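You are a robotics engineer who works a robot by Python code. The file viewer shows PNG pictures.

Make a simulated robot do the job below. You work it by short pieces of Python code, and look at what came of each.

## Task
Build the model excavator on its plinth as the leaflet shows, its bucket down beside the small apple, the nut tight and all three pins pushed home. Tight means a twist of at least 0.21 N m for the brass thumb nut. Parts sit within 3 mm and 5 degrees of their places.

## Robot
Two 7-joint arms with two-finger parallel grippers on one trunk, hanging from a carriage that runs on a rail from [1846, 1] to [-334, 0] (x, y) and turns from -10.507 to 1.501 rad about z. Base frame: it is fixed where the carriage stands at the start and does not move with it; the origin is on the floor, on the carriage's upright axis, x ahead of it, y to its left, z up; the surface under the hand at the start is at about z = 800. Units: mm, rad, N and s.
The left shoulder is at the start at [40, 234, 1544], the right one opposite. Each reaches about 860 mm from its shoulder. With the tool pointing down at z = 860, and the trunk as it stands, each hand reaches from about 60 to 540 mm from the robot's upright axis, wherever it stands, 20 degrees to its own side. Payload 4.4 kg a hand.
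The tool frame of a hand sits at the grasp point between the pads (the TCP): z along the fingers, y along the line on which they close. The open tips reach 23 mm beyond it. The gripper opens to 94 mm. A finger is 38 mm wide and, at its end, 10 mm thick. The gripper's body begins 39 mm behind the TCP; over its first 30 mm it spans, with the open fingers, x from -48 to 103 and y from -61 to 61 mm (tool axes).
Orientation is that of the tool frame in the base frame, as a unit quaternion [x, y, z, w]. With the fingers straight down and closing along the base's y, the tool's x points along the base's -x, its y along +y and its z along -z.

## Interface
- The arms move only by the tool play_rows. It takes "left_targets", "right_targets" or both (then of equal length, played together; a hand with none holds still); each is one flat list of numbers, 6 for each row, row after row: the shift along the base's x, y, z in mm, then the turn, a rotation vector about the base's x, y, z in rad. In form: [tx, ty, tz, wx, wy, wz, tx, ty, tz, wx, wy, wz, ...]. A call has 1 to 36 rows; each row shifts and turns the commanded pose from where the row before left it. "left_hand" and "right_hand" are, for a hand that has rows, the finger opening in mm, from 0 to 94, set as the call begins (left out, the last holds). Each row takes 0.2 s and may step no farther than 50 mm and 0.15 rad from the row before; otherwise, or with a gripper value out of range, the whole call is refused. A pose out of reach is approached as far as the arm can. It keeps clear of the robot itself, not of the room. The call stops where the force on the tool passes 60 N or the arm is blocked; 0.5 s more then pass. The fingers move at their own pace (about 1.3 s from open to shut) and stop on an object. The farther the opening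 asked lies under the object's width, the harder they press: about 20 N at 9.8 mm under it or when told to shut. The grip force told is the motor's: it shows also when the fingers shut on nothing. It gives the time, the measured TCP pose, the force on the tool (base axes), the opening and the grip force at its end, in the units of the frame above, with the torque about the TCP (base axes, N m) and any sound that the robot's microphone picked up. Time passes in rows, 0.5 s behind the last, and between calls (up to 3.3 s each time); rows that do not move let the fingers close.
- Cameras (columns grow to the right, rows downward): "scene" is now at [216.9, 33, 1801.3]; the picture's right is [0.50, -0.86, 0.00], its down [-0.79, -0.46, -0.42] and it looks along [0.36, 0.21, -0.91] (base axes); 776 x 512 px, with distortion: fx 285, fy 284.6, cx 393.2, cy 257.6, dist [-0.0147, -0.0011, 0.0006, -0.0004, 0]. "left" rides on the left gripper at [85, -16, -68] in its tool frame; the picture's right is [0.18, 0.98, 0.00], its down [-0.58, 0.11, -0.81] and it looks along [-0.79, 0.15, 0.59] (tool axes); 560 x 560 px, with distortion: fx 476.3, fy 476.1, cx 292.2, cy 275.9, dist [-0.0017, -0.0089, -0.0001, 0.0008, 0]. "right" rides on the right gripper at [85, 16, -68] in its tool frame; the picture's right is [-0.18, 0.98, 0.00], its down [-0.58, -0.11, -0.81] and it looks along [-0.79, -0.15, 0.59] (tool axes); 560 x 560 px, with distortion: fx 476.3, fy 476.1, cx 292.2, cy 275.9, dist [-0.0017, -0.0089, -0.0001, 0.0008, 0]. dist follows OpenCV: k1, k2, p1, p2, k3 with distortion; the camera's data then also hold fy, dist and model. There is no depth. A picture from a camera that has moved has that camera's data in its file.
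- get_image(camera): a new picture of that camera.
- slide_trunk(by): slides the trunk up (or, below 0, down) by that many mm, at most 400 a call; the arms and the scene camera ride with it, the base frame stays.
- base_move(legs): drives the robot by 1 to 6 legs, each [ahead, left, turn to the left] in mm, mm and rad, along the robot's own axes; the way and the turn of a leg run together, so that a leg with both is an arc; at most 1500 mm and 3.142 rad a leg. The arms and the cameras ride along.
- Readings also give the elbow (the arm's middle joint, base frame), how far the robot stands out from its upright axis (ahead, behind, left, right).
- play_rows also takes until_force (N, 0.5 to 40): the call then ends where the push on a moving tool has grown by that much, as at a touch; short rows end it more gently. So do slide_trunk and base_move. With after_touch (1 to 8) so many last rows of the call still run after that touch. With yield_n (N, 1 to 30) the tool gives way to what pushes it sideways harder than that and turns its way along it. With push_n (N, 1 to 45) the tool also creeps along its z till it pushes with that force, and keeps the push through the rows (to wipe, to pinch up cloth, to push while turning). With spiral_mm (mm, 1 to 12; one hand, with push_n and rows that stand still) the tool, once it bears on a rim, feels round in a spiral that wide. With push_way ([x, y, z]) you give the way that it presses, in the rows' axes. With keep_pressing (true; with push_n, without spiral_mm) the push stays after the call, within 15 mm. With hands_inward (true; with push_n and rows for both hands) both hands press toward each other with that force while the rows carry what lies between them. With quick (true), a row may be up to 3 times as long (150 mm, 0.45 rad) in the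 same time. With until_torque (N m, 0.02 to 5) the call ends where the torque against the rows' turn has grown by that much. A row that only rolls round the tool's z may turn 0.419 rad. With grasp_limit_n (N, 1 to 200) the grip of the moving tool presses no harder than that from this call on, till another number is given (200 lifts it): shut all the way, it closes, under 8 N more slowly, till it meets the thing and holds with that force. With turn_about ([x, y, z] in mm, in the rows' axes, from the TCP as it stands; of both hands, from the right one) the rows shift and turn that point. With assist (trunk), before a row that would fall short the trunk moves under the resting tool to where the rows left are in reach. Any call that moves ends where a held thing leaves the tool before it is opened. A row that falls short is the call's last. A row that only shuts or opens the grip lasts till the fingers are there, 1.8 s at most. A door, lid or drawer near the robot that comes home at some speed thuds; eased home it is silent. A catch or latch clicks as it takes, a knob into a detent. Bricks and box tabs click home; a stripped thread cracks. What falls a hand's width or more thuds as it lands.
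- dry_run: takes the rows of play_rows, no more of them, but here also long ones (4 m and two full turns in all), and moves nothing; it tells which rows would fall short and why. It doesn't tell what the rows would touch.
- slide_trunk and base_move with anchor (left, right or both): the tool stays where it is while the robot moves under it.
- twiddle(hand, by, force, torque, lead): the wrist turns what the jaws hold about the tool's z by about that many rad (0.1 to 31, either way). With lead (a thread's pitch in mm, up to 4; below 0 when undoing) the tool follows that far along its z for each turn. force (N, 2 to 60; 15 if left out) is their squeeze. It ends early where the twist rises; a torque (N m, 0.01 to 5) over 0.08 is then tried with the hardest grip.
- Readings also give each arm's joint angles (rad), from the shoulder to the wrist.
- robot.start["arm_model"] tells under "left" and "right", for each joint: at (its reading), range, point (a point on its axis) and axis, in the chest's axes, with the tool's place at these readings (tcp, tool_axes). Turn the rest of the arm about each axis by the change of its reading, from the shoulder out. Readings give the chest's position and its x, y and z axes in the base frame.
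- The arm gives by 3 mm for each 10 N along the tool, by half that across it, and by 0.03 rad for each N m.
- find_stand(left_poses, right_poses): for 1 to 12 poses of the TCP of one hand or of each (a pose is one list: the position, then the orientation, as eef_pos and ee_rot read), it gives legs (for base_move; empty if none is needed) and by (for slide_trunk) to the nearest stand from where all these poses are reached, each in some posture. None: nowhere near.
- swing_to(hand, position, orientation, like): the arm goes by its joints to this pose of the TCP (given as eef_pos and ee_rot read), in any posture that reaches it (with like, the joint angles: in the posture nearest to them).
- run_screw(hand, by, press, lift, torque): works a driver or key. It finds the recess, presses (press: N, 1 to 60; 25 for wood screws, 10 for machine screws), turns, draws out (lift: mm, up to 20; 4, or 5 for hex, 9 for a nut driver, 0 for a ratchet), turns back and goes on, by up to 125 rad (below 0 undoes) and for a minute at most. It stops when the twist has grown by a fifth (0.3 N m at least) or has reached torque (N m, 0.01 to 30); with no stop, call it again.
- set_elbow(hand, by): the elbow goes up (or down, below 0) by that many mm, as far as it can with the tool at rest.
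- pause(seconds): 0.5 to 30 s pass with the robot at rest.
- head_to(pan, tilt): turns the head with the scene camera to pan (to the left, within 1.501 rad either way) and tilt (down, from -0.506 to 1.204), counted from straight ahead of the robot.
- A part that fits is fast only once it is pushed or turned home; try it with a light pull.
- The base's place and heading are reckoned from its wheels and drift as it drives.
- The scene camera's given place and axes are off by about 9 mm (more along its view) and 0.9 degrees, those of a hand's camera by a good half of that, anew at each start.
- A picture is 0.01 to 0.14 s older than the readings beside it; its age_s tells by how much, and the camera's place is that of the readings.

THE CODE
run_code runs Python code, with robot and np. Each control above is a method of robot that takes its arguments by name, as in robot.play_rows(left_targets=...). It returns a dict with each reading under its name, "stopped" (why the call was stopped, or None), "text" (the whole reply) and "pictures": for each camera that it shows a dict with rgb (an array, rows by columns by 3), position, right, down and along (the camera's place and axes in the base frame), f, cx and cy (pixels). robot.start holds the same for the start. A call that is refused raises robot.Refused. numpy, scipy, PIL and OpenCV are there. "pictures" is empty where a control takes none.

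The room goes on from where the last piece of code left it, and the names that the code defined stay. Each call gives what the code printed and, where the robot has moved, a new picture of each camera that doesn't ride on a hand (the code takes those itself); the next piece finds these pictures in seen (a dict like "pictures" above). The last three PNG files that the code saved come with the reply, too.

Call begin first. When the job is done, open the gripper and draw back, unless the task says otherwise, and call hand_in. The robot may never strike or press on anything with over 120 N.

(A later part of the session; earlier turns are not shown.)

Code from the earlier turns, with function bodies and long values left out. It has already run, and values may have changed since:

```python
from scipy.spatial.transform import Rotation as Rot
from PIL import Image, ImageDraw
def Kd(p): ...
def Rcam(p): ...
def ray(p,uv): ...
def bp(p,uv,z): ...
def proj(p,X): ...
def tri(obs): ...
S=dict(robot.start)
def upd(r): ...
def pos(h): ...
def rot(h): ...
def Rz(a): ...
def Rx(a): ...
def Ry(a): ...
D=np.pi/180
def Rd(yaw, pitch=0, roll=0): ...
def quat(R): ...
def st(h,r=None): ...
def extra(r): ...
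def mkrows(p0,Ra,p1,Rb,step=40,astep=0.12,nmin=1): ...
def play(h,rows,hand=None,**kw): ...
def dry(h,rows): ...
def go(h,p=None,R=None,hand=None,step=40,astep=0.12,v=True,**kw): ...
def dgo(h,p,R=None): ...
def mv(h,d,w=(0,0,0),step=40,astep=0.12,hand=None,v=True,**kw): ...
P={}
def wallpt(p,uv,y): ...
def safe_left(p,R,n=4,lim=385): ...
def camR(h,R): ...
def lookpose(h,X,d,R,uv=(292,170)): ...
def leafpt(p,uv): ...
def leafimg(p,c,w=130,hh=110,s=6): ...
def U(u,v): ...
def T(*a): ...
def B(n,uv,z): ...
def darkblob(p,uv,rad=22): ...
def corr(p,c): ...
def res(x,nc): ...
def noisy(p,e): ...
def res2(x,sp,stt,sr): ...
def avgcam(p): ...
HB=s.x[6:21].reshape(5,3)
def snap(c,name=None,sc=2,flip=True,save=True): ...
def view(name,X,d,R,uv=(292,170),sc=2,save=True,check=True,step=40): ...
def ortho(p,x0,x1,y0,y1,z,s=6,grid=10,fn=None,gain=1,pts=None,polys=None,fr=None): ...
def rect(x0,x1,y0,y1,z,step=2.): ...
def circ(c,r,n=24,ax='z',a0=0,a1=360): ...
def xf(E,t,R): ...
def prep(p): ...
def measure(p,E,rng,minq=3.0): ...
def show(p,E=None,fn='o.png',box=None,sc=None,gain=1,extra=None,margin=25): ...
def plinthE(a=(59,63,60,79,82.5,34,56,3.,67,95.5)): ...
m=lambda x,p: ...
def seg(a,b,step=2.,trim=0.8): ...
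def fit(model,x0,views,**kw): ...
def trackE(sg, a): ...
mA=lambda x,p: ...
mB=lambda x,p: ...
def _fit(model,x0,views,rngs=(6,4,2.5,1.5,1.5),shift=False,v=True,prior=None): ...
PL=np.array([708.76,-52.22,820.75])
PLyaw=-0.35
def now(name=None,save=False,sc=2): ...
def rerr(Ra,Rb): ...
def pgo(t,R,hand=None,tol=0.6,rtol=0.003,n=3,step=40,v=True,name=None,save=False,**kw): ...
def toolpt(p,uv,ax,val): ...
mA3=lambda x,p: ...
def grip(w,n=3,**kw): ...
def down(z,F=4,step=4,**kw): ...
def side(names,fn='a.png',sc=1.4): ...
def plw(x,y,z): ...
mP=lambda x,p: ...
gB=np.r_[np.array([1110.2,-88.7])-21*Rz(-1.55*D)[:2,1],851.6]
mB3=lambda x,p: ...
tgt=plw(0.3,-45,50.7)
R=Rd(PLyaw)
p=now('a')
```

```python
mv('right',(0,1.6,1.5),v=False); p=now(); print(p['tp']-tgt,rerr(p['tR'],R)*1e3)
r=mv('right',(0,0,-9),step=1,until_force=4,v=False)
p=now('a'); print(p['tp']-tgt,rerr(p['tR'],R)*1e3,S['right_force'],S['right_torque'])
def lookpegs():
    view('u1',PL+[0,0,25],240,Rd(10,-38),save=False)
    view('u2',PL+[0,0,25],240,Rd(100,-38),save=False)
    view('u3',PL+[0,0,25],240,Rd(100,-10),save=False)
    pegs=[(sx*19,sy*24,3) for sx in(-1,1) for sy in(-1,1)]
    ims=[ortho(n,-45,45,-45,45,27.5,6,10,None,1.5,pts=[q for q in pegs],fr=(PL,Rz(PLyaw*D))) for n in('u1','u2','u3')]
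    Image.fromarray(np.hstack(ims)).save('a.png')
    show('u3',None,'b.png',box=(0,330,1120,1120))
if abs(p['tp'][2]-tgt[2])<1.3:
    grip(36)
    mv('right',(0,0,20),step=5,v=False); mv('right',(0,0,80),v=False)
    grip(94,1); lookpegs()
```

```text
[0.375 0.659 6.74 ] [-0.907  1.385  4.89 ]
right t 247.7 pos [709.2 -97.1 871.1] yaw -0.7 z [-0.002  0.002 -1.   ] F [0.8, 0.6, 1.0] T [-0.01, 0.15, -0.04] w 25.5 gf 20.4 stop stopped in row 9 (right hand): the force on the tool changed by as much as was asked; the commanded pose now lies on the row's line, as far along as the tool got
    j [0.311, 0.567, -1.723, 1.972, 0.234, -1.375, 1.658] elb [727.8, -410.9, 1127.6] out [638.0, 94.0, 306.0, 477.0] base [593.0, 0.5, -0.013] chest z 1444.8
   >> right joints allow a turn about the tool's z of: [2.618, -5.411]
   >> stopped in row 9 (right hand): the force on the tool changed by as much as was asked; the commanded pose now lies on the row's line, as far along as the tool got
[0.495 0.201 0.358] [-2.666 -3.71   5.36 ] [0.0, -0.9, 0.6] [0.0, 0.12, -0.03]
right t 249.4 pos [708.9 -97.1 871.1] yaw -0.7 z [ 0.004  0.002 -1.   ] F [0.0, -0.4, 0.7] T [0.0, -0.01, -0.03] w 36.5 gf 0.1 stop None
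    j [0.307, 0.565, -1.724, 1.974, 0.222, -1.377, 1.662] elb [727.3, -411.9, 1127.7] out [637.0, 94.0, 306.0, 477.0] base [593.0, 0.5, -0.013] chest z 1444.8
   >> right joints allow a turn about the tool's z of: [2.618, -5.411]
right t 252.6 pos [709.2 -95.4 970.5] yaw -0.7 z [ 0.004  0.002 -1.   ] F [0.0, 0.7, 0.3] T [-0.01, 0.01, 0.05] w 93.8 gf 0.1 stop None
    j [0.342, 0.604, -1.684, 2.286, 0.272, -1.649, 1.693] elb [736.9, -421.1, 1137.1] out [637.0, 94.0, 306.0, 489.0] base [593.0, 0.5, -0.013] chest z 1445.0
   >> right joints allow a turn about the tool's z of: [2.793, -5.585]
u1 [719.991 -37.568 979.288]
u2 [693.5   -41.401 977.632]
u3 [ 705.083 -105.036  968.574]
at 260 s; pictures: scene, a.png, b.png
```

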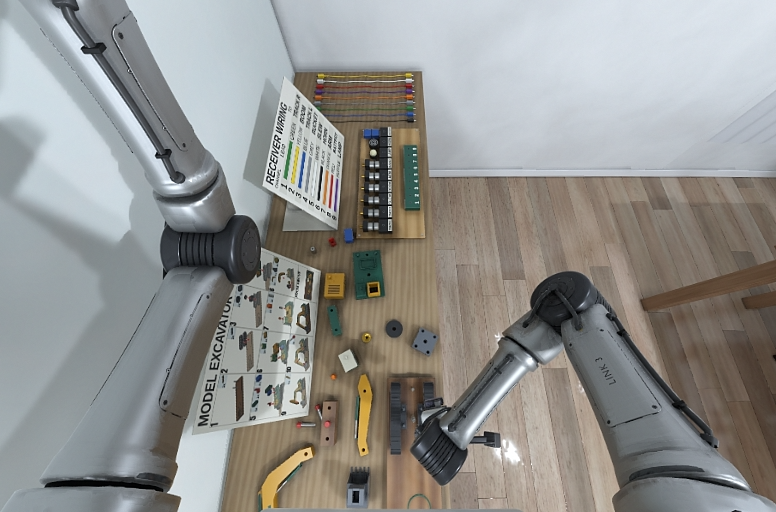

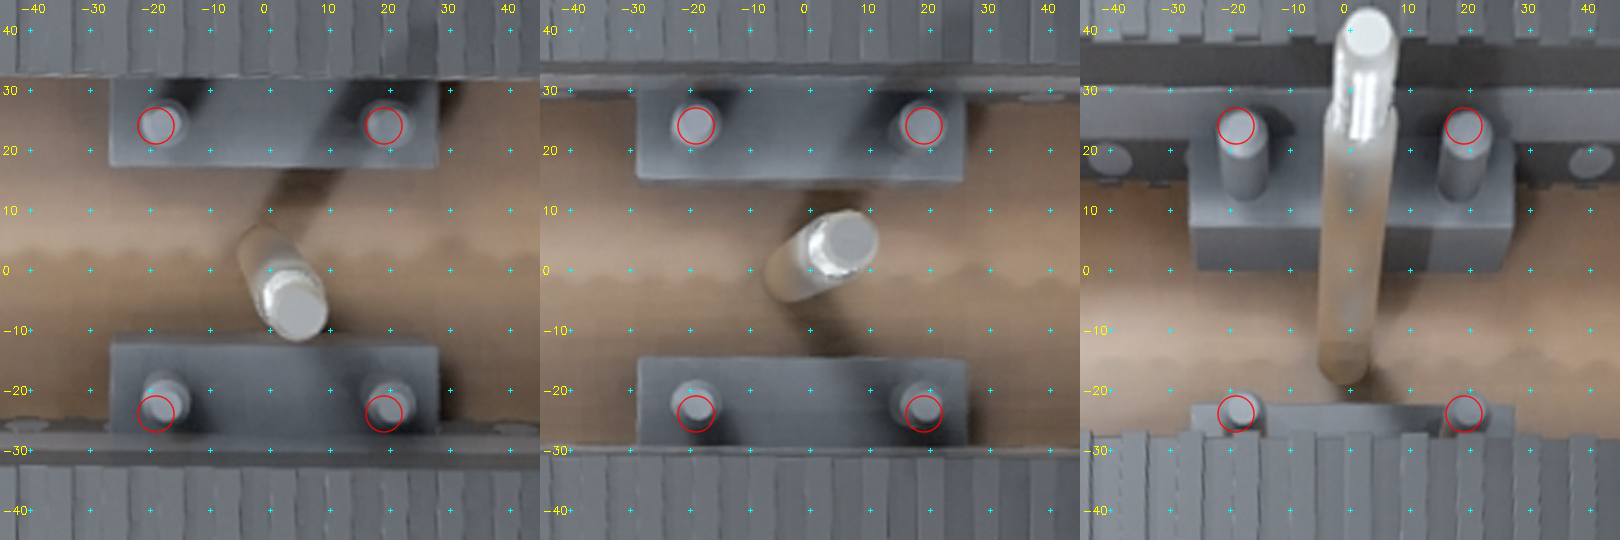

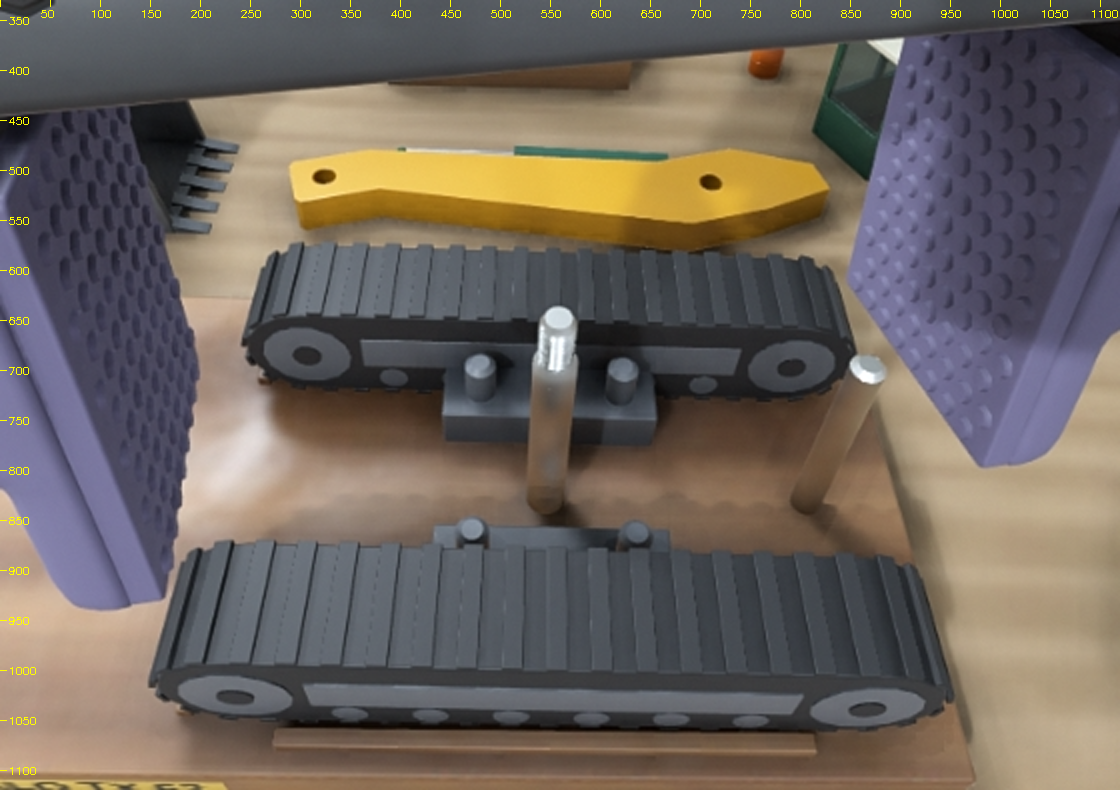

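```python
def blockE(a):
    hx,hy,h,r1,r0=a
    return np.vstack([rect(-hx,hx,-hy,hy,h),circ((0,0,h),r0)]+[circ((sx*19,sy*24,h),r1,16) for sx in(-1,1) for sy in(-1,1)])
d=HB[0]-HB[1]; yb=np.degrees(np.arctan2(d[1],d[0])); print(yb)
mb=lambda x,p: xf(blockE(x[3:]),np.r_[x[:2],800.6],Rz(x[2]*D))
xb=fit(mb,[902.7,-96.3,yb,28,31,28,4.6,5.6],['s3','c0','c2','c6','c9','c18'],shift=True,rngs=(4,2,1.5))
mr=lambda x,p: np.vstack([circ((x[0],x[1],x[2]),x[3],60),circ((x[0],x[1],x[2]),x[4],20)])
c=B('s3',(434,646),810.6)
xr=fit(mr,[c[0],c[1],810.6,26,5.6],['s3','c0','c2','c8','c11','c1'],shift=True,rngs=(4,2,1.5))
show('c0',np.vstack([mb(xb,0),mr(xr,0)]),'a.png');
```

```text
62.64395116737985
fit [902.751 -96.445  62.631  28.999  30.984  28.095   4.351   5.261] n 1236 inl 0.98 med 0.11 ('shifts', [[-0.26, -0.41, 0.05], [-0.44, -0.23, -0.21], [0.57, 0.08, 0.03], [0.08, 0.4, -0.11], [-0.44, 0.29, -0.34], [0.49, -0.13, 0.58]])
[942.284  -5.37  810.6  ]
fit [942.582  -5.438 809.938  26.024   5.344] n 480 inl 0.91 med 0.15 ('shifts', [[-0.04, -0.12, -0.1], [-0.25, -0.07, -0.06], [0.55, 0.1, 0.34], [-0.32, 0.05, -0.15], [0.12, 0.21, 0.14], [-0.07, -0.19, -0.18]])
at 260 s; pictures: a.png
```

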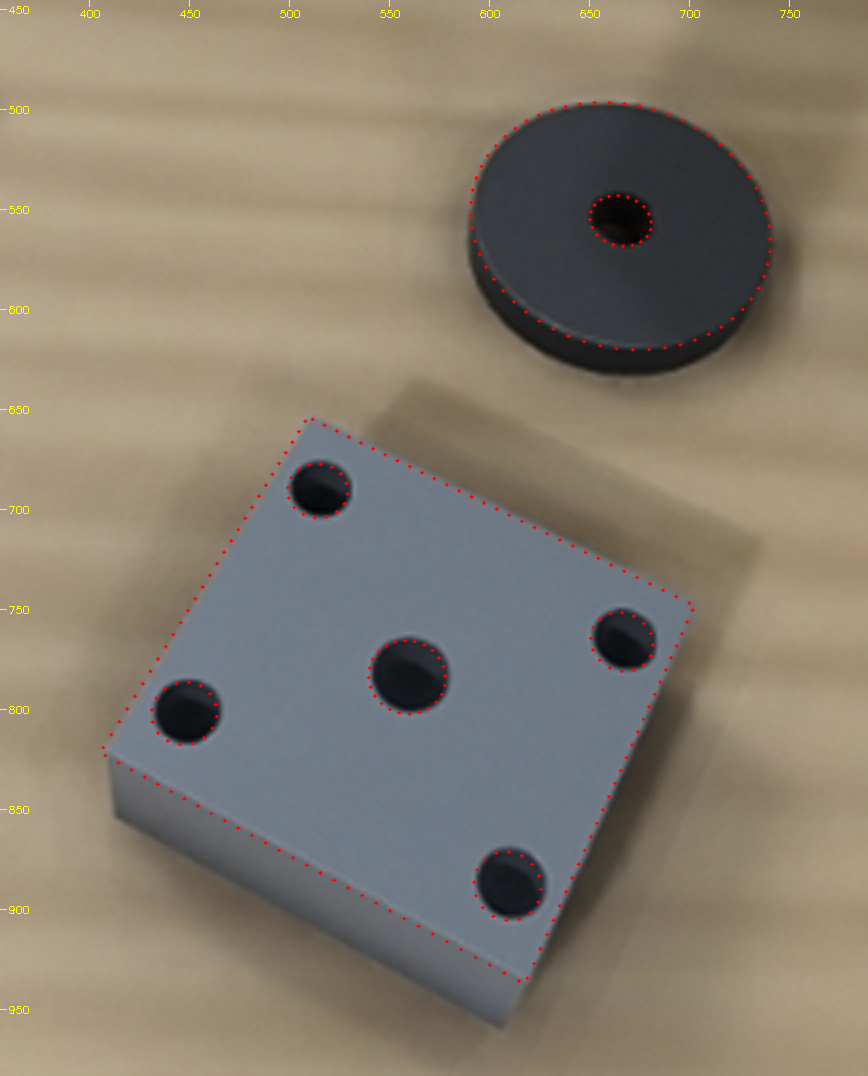

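```python
FR=(PL,Rz(PLyaw*D))
a=ortho('u2',-60,60,-65,65,34.5,7,10,None,1.5,polys=[[(-29,-31),(29,-31),(29,31),(-29,31)]],fr=FR)
b=ortho('u1',-60,60,-65,65,34.5,7,10,None,1.5,polys=[[(-29,-31),(29,-31),(29,31),(-29,31)]],fr=FR)
Image.fromarray(np.hstack([a,b])).save('a.png')
```

```text
at 260 s; pictures: a.png
```

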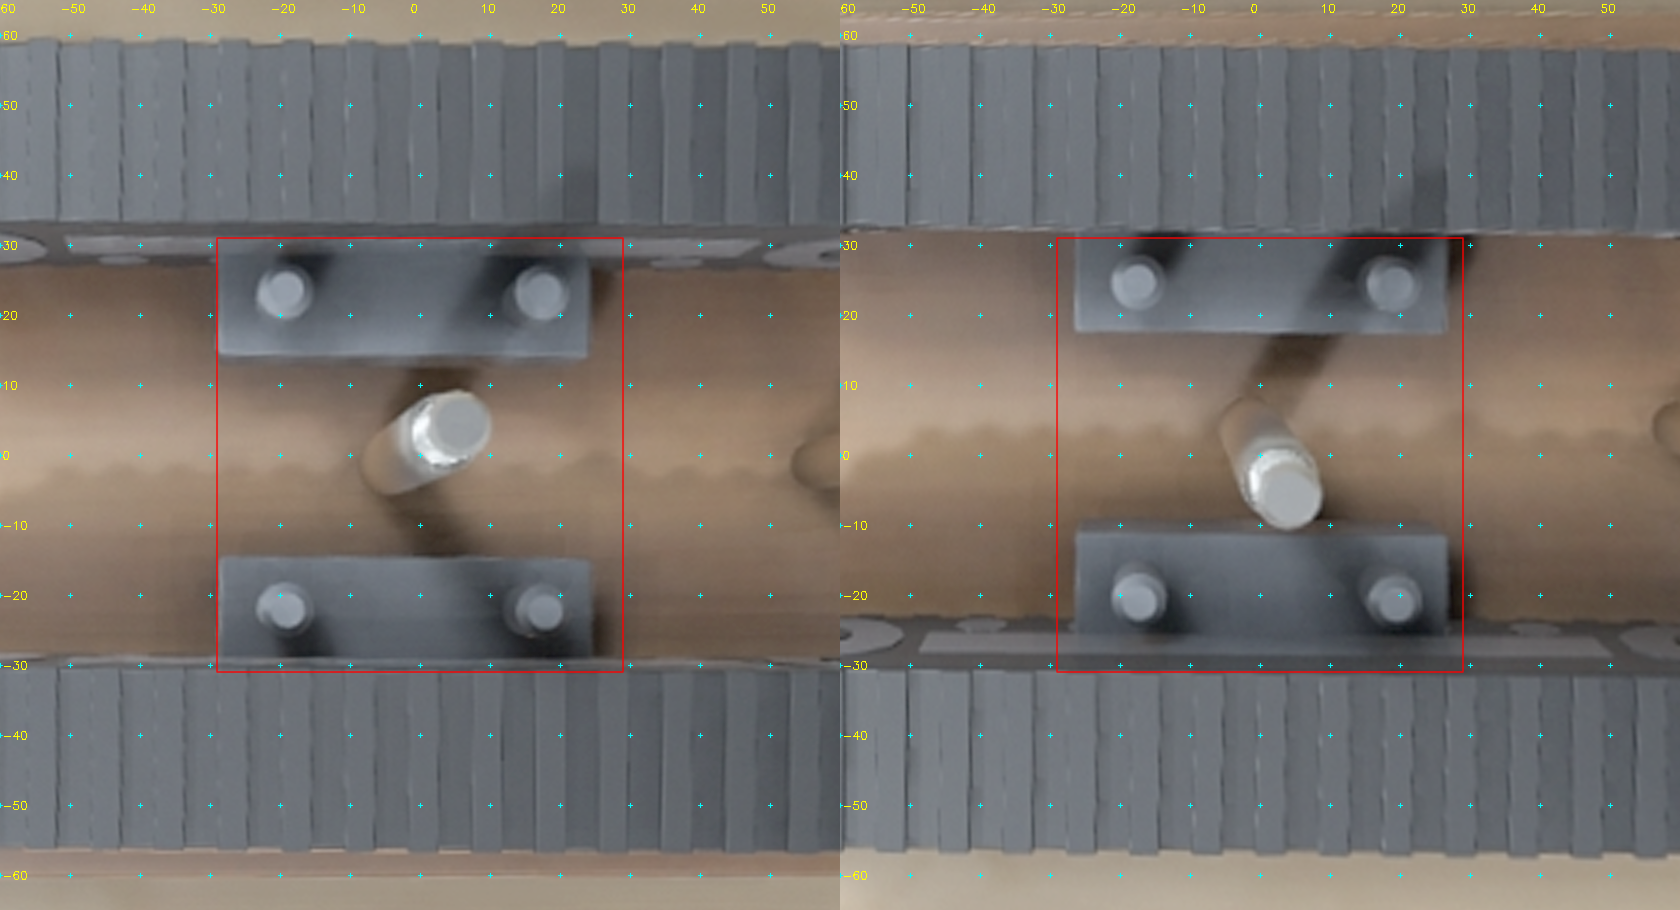

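```python
R=Rd(PLyaw); tgt=plw(0.3,-45,51.2)
go('right',tgt+[0,0,100],R,hand=38,v=False)
down(tgt[2]+8,step=8)
p=pgo(tgt,R,n=2,until_force=4,step=3,rtol=0.005)
grip(0); p=now(); print(p['tp']-tgt,S['right_force'])
mv('right',(0,0,1.0),v=False)
r=mv('right',(0,-2.5,0),step=0.4,until_force=2.5); p=now(); print(p['tp']-tgt,S['right_force'],S['right_torque'])
```

```text
err [ 0.46 -0.78 -0.14] [ 5.7 -3.4  7.3] mrad
  err [ 0.61 -0.95  1.32] [-0.9  5.9 -2. ] mrad
  err [-0.74  0.32 -0.11] [-1.2 -2.7 -2.3] mrad
right t 273.0 pos [710.2 -96.5 872.1] yaw -0.2 z [-0.004  0.002 -1.   ] F [0.0, 0.5, 0.0] T [0.02, 0.0, 0.0] w 25.4 gf 20.1 stop None
    j [0.407, 0.552, -1.84, 1.972, 0.265, -1.349, 1.744] elb [752.0, -408.3, 1135.4] out [637.0, 94.0, 306.0, 476.0] base [593.0, 0.5, -0.013] chest z 1444.7
   >> right joints allow a turn about the tool's z of: [2.793, -5.411]
[ 0.636 -0.281  0.106] [0.5, 0.0, 0.4]
right t 276.1 pos [708.2 -99.4 872.1] yaw -0.3 z [-0.004  0.006 -1.   ] F [0.6, 2.5, 0.5] T [0.11, -0.01, -0.05] w 25.4 gf 19.9 stop stopped in row 7 (right hand): the force on the tool changed by as much as was asked; the commanded pose now lies on the row's line, as far along as the tool got
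    j [0.403, 0.559, -1.84, 1.979, 0.262, -1.347, 1.742] elb [751.6, -410.3, 1138.9] out [637.0, 94.0, 307.0, 478.0] base [593.0, 0.5, -0.013] chest z 1444.7
   >> right joints allow a turn about the tool's z of: [2.793, -5.411]
   >> stopped in row 7 (right hand): the force on the tool changed by as much as was asked; the commanded pose now lies on the row's line, as far along as the tool got
[-0.657 -2.267  0.96 ] [0.0, 2.3, -0.4] [0.11, 0.03, -0.04]
at 277 s; pictures: scene
```

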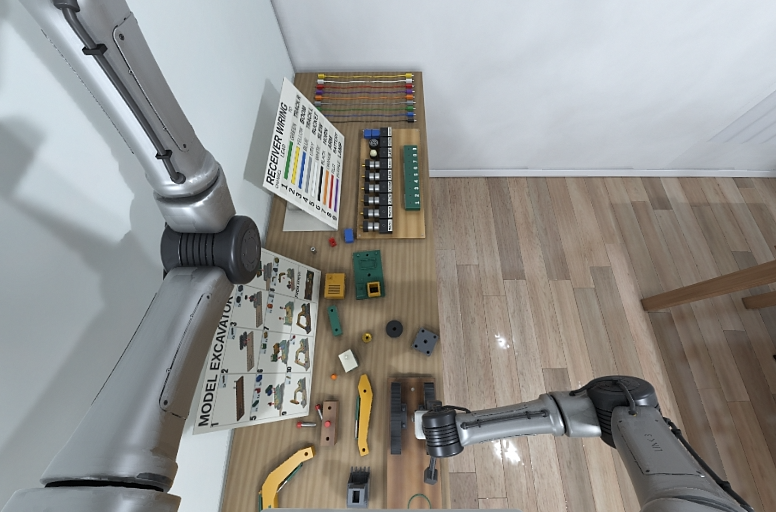

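```python
mv('right',(0,0.7,-1.0),v=False); p=now(); print(p['tp']-tgt,S['right_force'],S['right_torque'])
grip(36)
mv('right',(0,0,20),step=5,v=False); mv('right',(0,0,80),v=False)
grip(94,1)
view('u1',PL+[0,0,25],240,Rd(10,-38),save=False)
view('u2',PL+[0,0,25],240,Rd(100,-38),save=False)
ims=[ortho(n,-45,45,-62,62,z,6,10,None,1.5,polys=[[(-29,-31),(29,-31),(29,31),(-29,31)]] if z>30 else None,pts=[(sx*19,sy*24,3) for sx in(-1,1) for sy in(-1,1)] if z<30 else None,fr=FR) for n,z in(('u1',34.5),('u2',34.5),('u2',27.5))]
Image.fromarray(np.hstack(ims)).save('a.png')
```

```text
[ 0.864 -0.367  0.475] [0.6, 0.3, 0.3] [0.01, 0.02, -0.01]
right t 278.8 pos [709.2 -97.6 872. ] yaw -0.3 z [-0.004  0.002 -1.   ] F [0.1, 0.2, -0.2] T [0.03, 0.01, -0.01] w 36.7 gf 0.1 stop None
    j [0.403, 0.553, -1.838, 1.974, 0.264, -1.349, 1.742] elb [756.2, -405.8, 1133.8] out [637.0, 94.0, 306.0, 477.0] base [593.0, 0.5, -0.013] chest z 1444.7
   >> right joints allow a turn about the tool's z of: [2.793, -5.411]
right t 282.2 pos [708.4 -99.8 972.3] yaw -0.3 z [-0.004  0.002 -1.   ] F [-0.5, -1.0, 0.3] T [0.0, -0.01, 0.01] w 94.2 gf 0.1 stop None
    j [0.45, 0.6, -1.796, 2.299, 0.318, -1.62, 1.777] elb [763.0, -421.4, 1150.3] out [637.0, 94.0, 306.0, 492.0] base [593.0, 0.5, -0.013] chest z 1444.8
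   >> right joints allow a turn about the tool's z of: [2.793, -5.585]
u1 [721.032 -34.916 979.296]
u2 [692.804 -41.361 977.501]
at 288 s; pictures: scene, a.png
```

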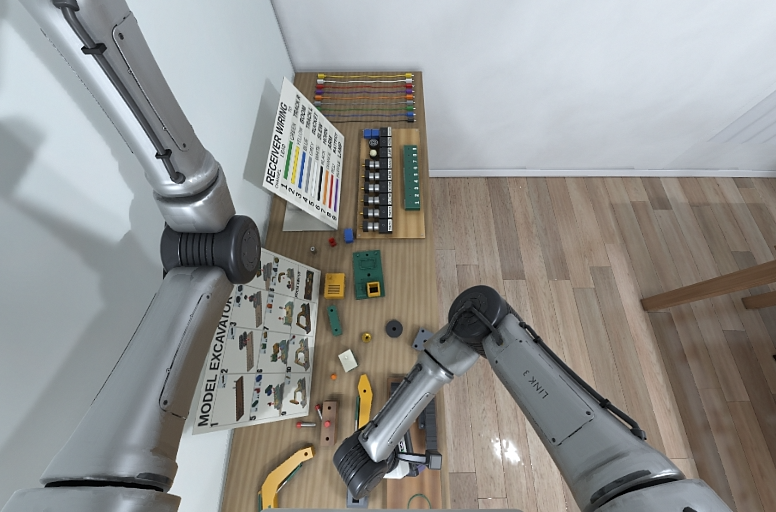

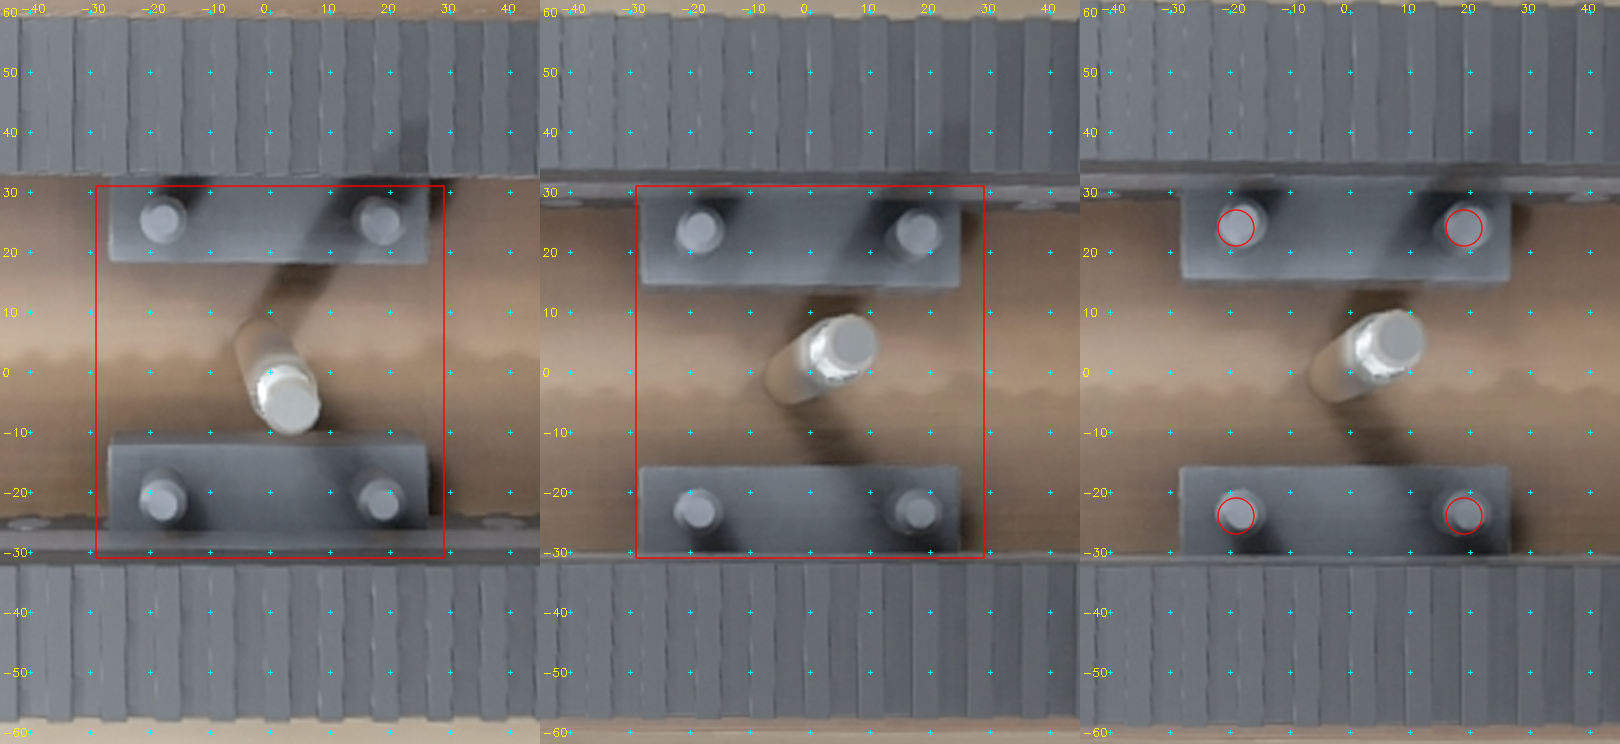

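```python
R=Rd(152.63); g=np.array([902.75,-96.4,835.3])
go('right',g+[0,0,130],R,hand=72,v=False)
down(g[2]+30,step=10)
p=pgo(g+[0,0,25],R,n=1,rtol=0.005,until_force=4)
down(g[2]+0.5,step=4)
p=now(); print(p['tp']-g)
grip(0)
p=now('g1'); print(p['tp']-g)
mv('right',(0,0,30),step=6,v=False)
p=now('a',save=True); print(S['right_force'],S['right_grip_width'])
```

```text
err [ 0.63 -1.15 -1.12] [ -3.2 -10.2   3.4] mrad
  err [-0.17  0.35  1.07] [-2.5  2.3  2.5] mrad
[-0.238 -0.646  1.136]
right t 302.1 pos [902.1 -95.  838.1] yaw 152.5 z [ 0.002  0.001 -1.   ] F [0.3, 0.5, -0.3] T [-0.04, 0.0, -0.03] w 57.4 gf 20.0 stop None
    j [0.955, 0.335, -2.194, 1.574, 0.784, -0.888, -0.939] elb [915.1, -336.9, 1223.4] out [637.0, 94.0, 306.0, 414.0] base [593.0, 0.5, -0.013] chest z 1445.2
   >> right joints allow a turn about the tool's z of: [5.411, -2.269]
[-0.048  1.462  1.602]
[-0.6, 0.4, -0.5] 57.4
at 305 s; pictures: scene, a.png
```

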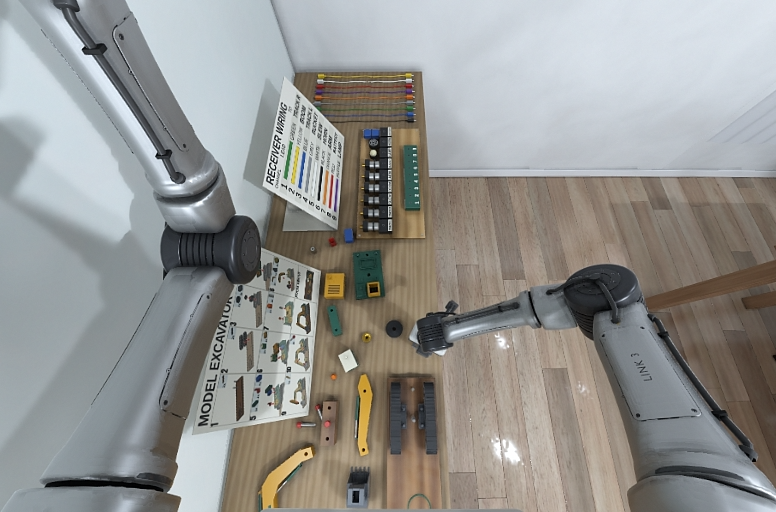

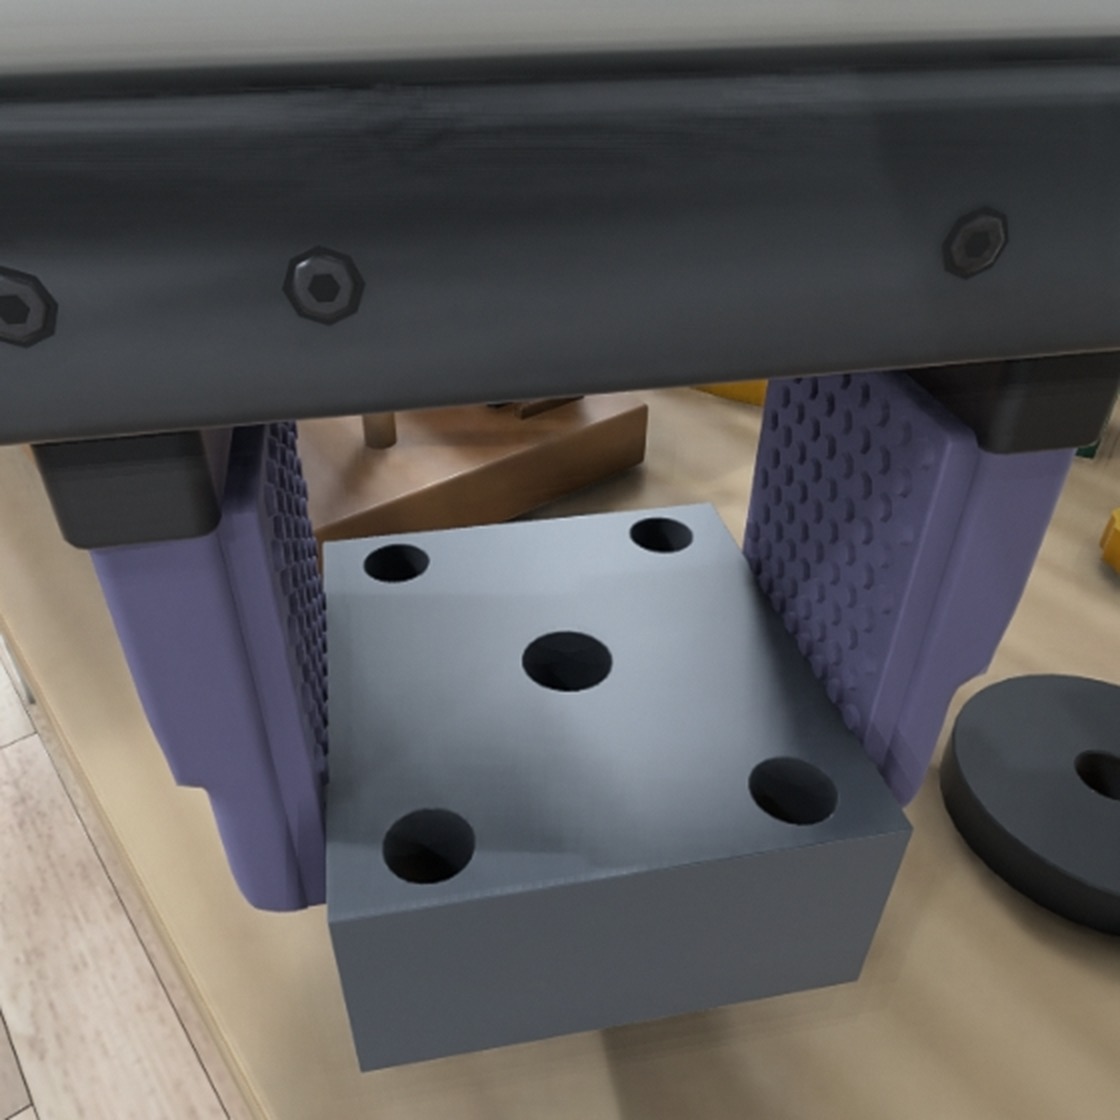

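```python
def pose6(x,Rb): return x[:3],Rot.from_rotvec(x[3:6]*D).as_matrix()@Rb
def inhand(n,E,t0,Rb,prior=None,rngs=(8,5,3,1.5,1.5),fn='b.png',gain=1):
    p=P[n]
    def m(x,p):
        t,R=pose6(x,Rb); return xf(E,p['tp']+p['tR']@t,p['tR']@R)
    x=fit(m,np.r_[t0,0,0,0],[n],rngs=rngs,prior=prior)
    if fn: show(n,m(x,p),fn,gain=gain)
    return pose6(x,Rb)
def tool_for(H,t,R):
    Rt=R@H[1].T; return np.array(t)-Rt@H[0],Rt
Eb=np.vstack([blockE((29,31,28,4.45,5.4)),seg((-29,-31,0),(29,-31,0)),seg((-29,-31,0),(-29,-31,28)),seg((29,-31,0),(29,-31,28))])
Hb=inhand('a',Eb,[0,0,36],Rd(90).T)
t,R=tool_for(Hb,PL+[0,0,76],Rz(PLyaw*D)); print(t,rerr(Rd(90+PLyaw),R)/D)
```

```text
fit [-0.45   0.054 35.936 -0.253 -0.146  0.037] n 217 inl 0.92 med 0.14 
[708.653 -52.578 932.687] [-0.147 -0.252  0.037]
at 305 s; pictures: b.png
```

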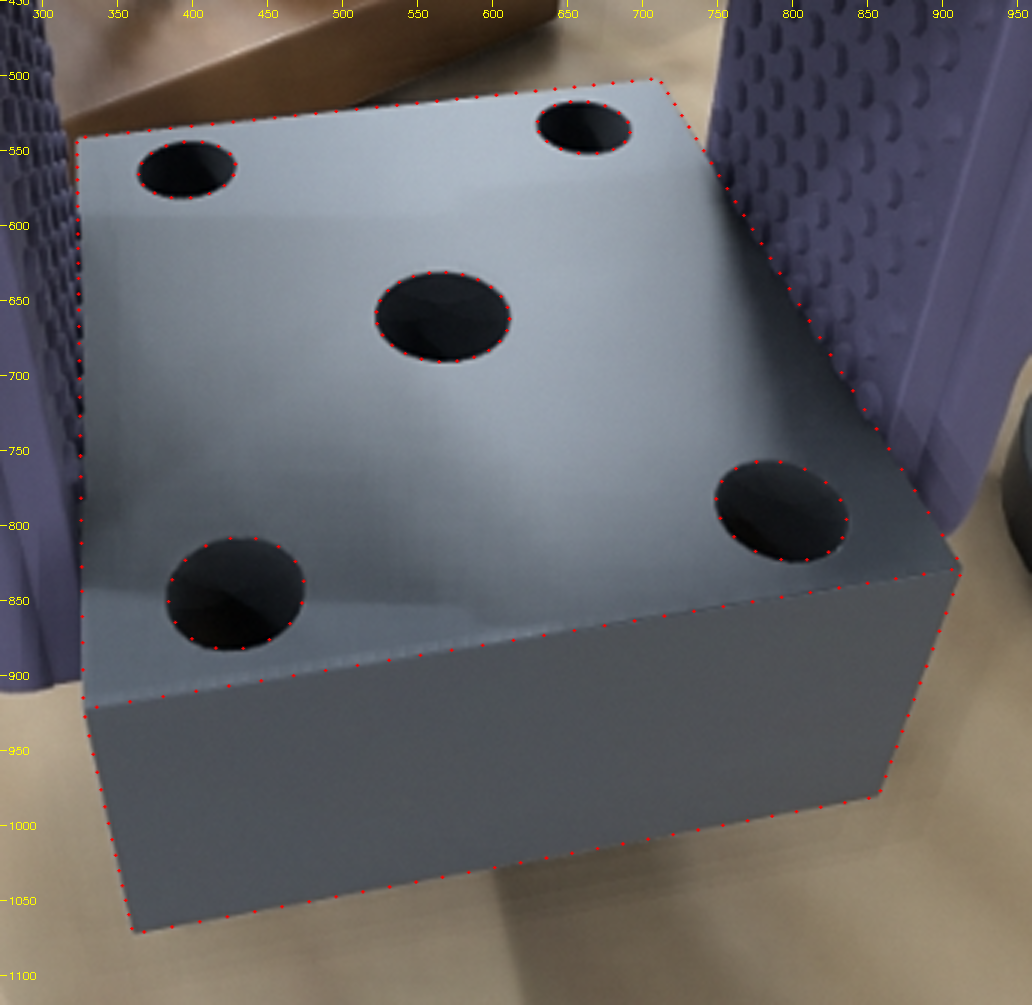

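```python
def partpose(p,H): return p['tp']+p['tR']@H[0], p['tR']@H[1]
def rel(p,H,fr=None):
    fr=fr or FR; t,R=partpose(p,H); 
    return fr[1].T@(t-fr[0]), Rot.from_matrix(fr[1].T@R).as_rotvec()/D
def rep(H,name=None,fr=None):
    p=now(name); a,b=rel(p,H,fr); print('part',a.round(2),'rot',b.round(2),'F',S['right_force'],'T',S['right_torque'],'w',S['right_grip_width']); return p
mv('right',(0,0,95),step=25,v=False)
go('right',t+[0,0,25],R,step=25,v=False)
p=pgo(t+[0,0,5],R,n=2,rtol=0.005,until_force=4,step=4,name='a')
rep(Hb)
r=mv('right',(0,0,-30),step=1.5,until_force=4,v=False); rep(Hb,'a')
show('a',None,'a.png',box=(0,330,1120,1120));
```

```text
err [ 1.92 -0.16 -1.01] [ 0.5  0.4 -3.3] mrad
  err [-1.21  0.68  0.29] [0.7 1.6 5.9] mrad
  err [ 1.51 -0.55 -0.74] [ 1.   0.8 -4.5] mrad
part [-1.48  0.45 81.74] rot [-0.06 -0.05  0.25] F [-0.3, -0.4, -0.4] T [0.0, 0.0, 0.0] w 57.4
right t 316.4 pos [708.3 -52.8 917.4] yaw 89.9 z [ 0.006 -0.006 -1.   ] F [-0.3, -1.1, -0.2] T [-0.07, -0.05, 0.01] w 57.4 gf 19.8 stop stopped in row 16 (right hand): the force on the tool changed by as much as was asked; the commanded pose now lies on the row's line, as far along as the tool got
    j [0.572, 0.396, -1.993, 2.059, 0.367, -1.485, 0.374] elb [813.0, -353.5, 1139.7] out [638.0, 94.0, 306.0, 425.0] base [593.0, 0.5, -0.013] chest z 1444.7
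   >> right joints allow a turn about the tool's z of: [4.189, -4.014]
   >> stopped in row 16 (right hand): the force on the tool changed by as much as was asked; the commanded pose now lies on the row's line, as far along as the tool got
part [-0.32  0.3  61.24] rot [-0.15 -0.13  0.24] F [1.1, -1.1, -0.1] T [-0.06, -0.05, -0.03] w 57.4
at 317 s; pictures: scene, a.png
```

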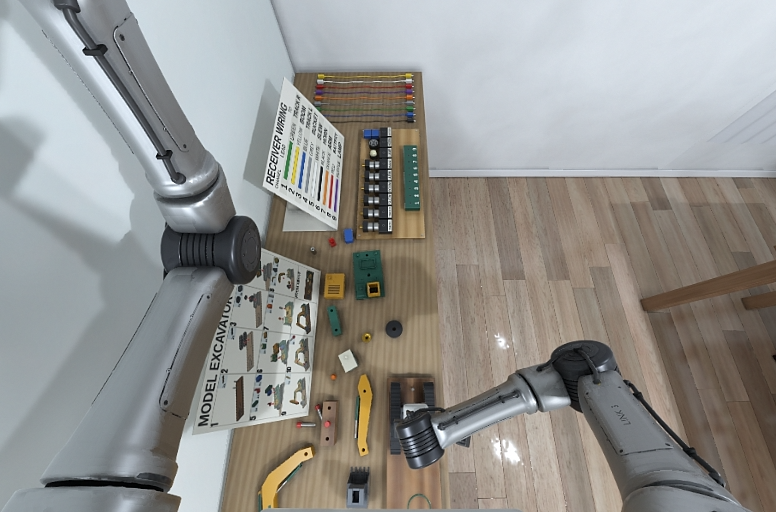

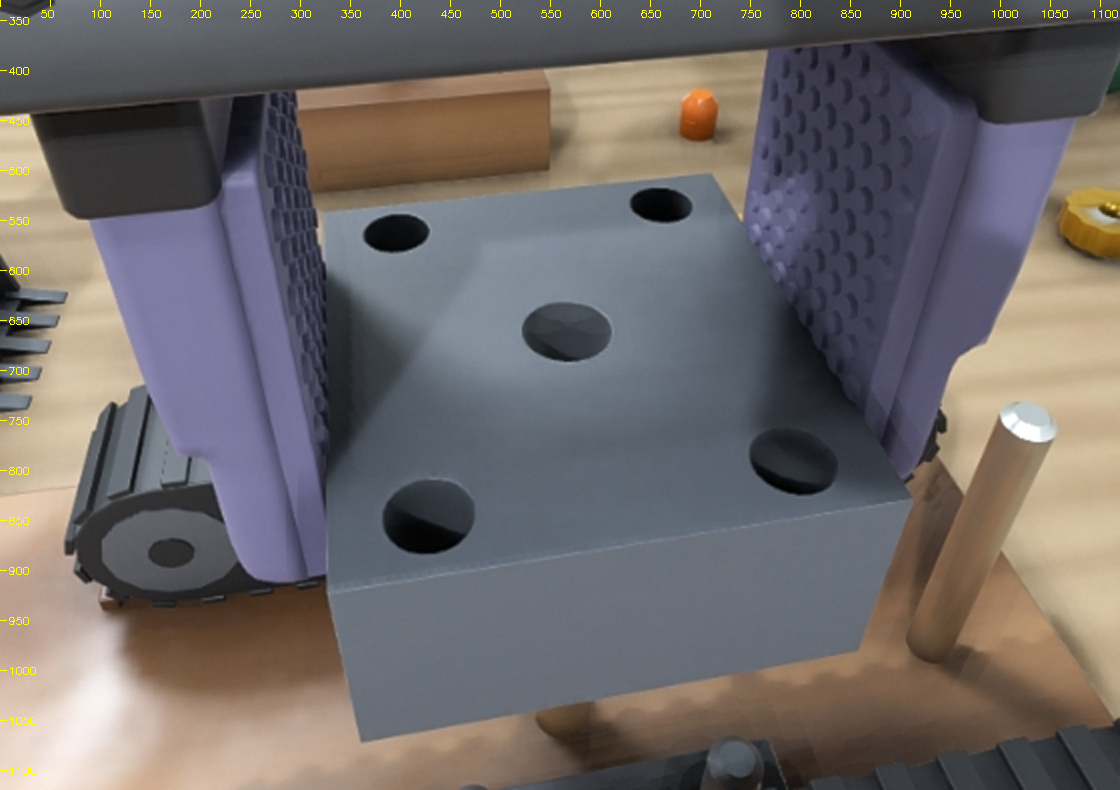

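```python
def sink(H,zt,F=6,n=5,step=1.5,over=3,k=0.3,fr=None):
    for i in range(n):
        p=now(); z=rel(p,H,fr)[0][2]
        if i and z<zt+0.9: break
        f=np.array(S['right_force']); d=np.clip(f[:2]*k,-0.7,0.7) if np.hypot(*f[:2])>1.0 else np.zeros(2)
        if d.any(): play('right',[[d[0],d[1],0,0,0,0]])
        dz=z-zt+over; m=int(np.ceil(dz/step))
        r=play('right',[[0,0,-dz/m,0,0,0]]*m,until_force=F)
        print('stopped' if r['stopped'] else 'ran',end=' '); extra({'text':'\n'.join(l for l in r['text'].split('\n') if not l.startswith('stopped in') and 'joints allow' not in l)})
        p=rep(H,'a',fr)
        if abs(rel(p,H,fr)[0][2]-z)<0.8 and i: break
    return p
p=sink(Hb,40,over=0,n=2)
```

```text
ran part [-0.31  0.69 40.72] rot [-0.03 -0.09  0.24] F [0.5, -0.2, 0.9] T [-0.01, -0.03, -0.01] w 57.4
at 322 s; pictures: scene
```

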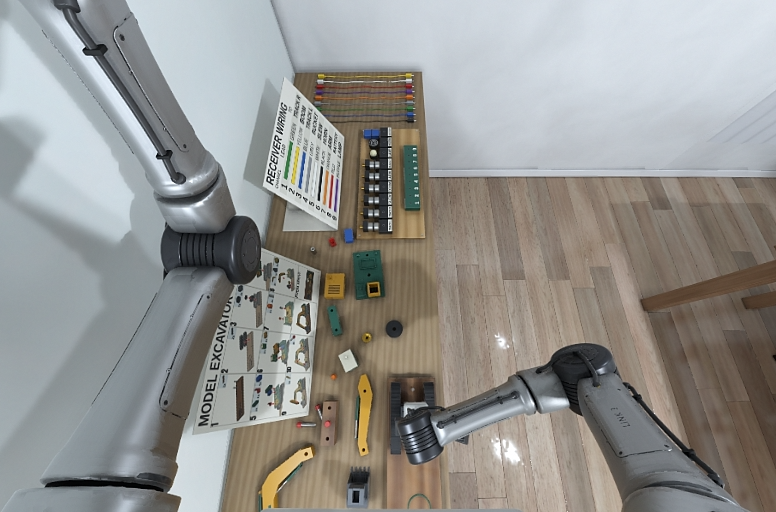

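```python
p=sink(Hb,14,n=3)
show('a',None,'a.png',box=(0,330,1120,1120));
```

```text
stopped part [-0.9  -0.45 14.01] rot [-0.01  0.11  0.1 ] F [0.0, 1.0, 0.7] T [0.02, -0.01, 0.03] w 57.4
at 328 s; pictures: scene, a.png
```

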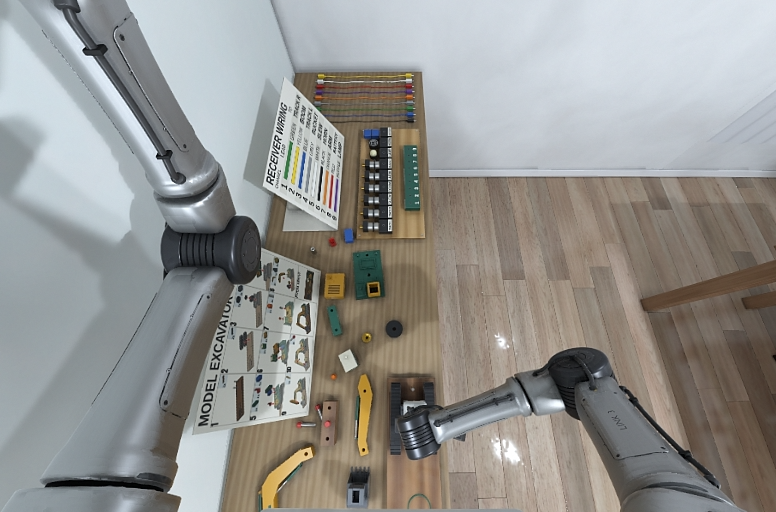

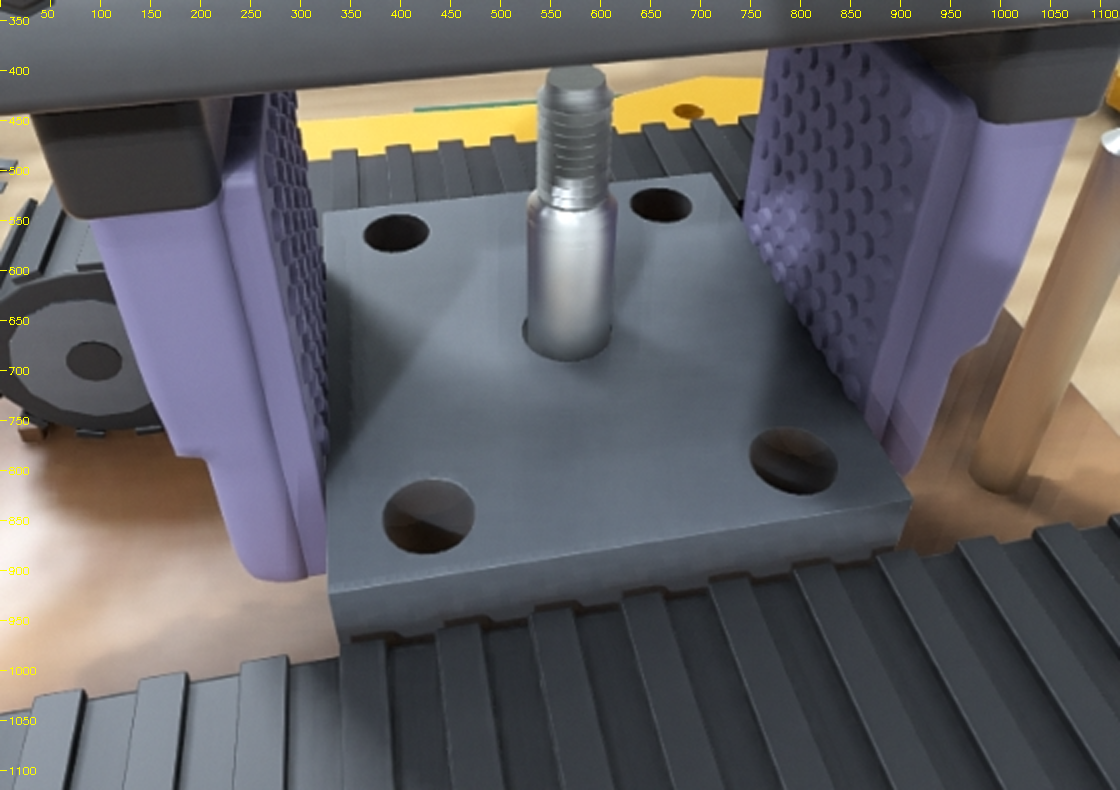

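```python
grip(68)
mv('right',(0,0,25),step=5,v=False); mv('right',(0,0,60),v=False)
def pick(g,R,opn,name,hi=110,lift=30,F=4,close=0,**kw):
    g=np.array(g,float)
    txt=dry('right',mkrows(pos('right'),rot('right'),g+[0,0,hi],R,45,0.14)+mkrows(g+[0,0,hi],R,g,R,45))
    if 'every row' not in txt: print(txt); return None
    if go('right',g+[0,0,hi],R,hand=opn,v=False)['stopped']: return None
    if down(g[2]+32,step=10,F=F)['stopped']: return None
    p=pgo(g+[0,0,30],R,n=1,rtol=0.006,until_force=F,name=name+'_pre')
    if p is None: return None
    if down(g[2]+3,step=3,F=F)['stopped']: return None
    p=pgo(g,R,n=1,tol=0.9,rtol=0.012,until_force=F,step=2)
    if p is None: return None
    grip(close,**kw)
    p=now(name+'_g'); print('at grip',p['tp']-g)
    if lift:
        mv('right',(0,0,lift),step=5,v=False)
        p=now(name); print('F',S['right_force'],S['right_torque'],'w',S['right_grip_width'])
    return p
pick((942.6,-5.4,825.0),Rd(90),64,'ring')
Er=np.vstack([circ((0,0,10),26,40,a0=-150,a1=-30),circ((0,0,10),26,40,a0=30,a1=150),circ((0,0,10),5.4,24),circ((0,0,0),26,30,a0=-140,a1=-50)])
Hr=inhand('ring',Er,[0,0,24.4],Rd(90).T,prior=[.01,.01,.01,.3,.3,100],gain=1.5)
```

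```text
right t 329.6 pos [706.3 -52.2 870.2] yaw 89.9 z [ 0.006 -0.    -1.   ] F [0.9, -1.0, 0.0] T [-0.03, 0.01, 0.01] w 67.8 gf 0.0 stop None
    j [0.531, 0.384, -2.0, 1.909, 0.335, -1.363, 0.339] elb [799.5, -350.9, 1129.1] out [637.0, 94.0, 306.0, 421.0] base [593.0, 0.5, -0.013] chest z 1444.7
   >> right joints allow a turn about the tool's z of: [4.189, -3.84]
  err [-0.55 -0.05 -0.69] [2.6 1.8 1.6] mrad
  err [ 0.62 -1.75  0.17] [4.2 2.3 0.6] mrad
  err [ 0.88 -0.14  0.38] [ 2.   2.5 -0.8] mrad
right t 345.3 pos [942.3  -4.9 823.6] yaw 90.0 z [ 0.003 -0.003 -1.   ] F [-0.2, 0.3, -0.4] T [0.03, 0.0, -0.02] w 50.3 gf 19.7 stop None
    j [0.707, 0.183, -1.765, 1.281, 0.757, -1.093, -0.183] elb [867.2, -275.7, 1158.1] out [637.0, 94.0, 306.0, 347.0] base [593.0, 0.5, -0.013] chest z 1445.5
   >> right joints allow a turn about the tool's z of: [4.014, -3.142]
at grip [-0.882  0.096 -0.422]
F [0.0, -0.8, 0.2] [-0.01, -0.04, -0.01] w 50.3
fit [-0.883 -0.18  24.314 -0.121  0.6    0.   ] n 129 inl 0.84 med 0.24
at 348 s; pictures: scene, b.png
```

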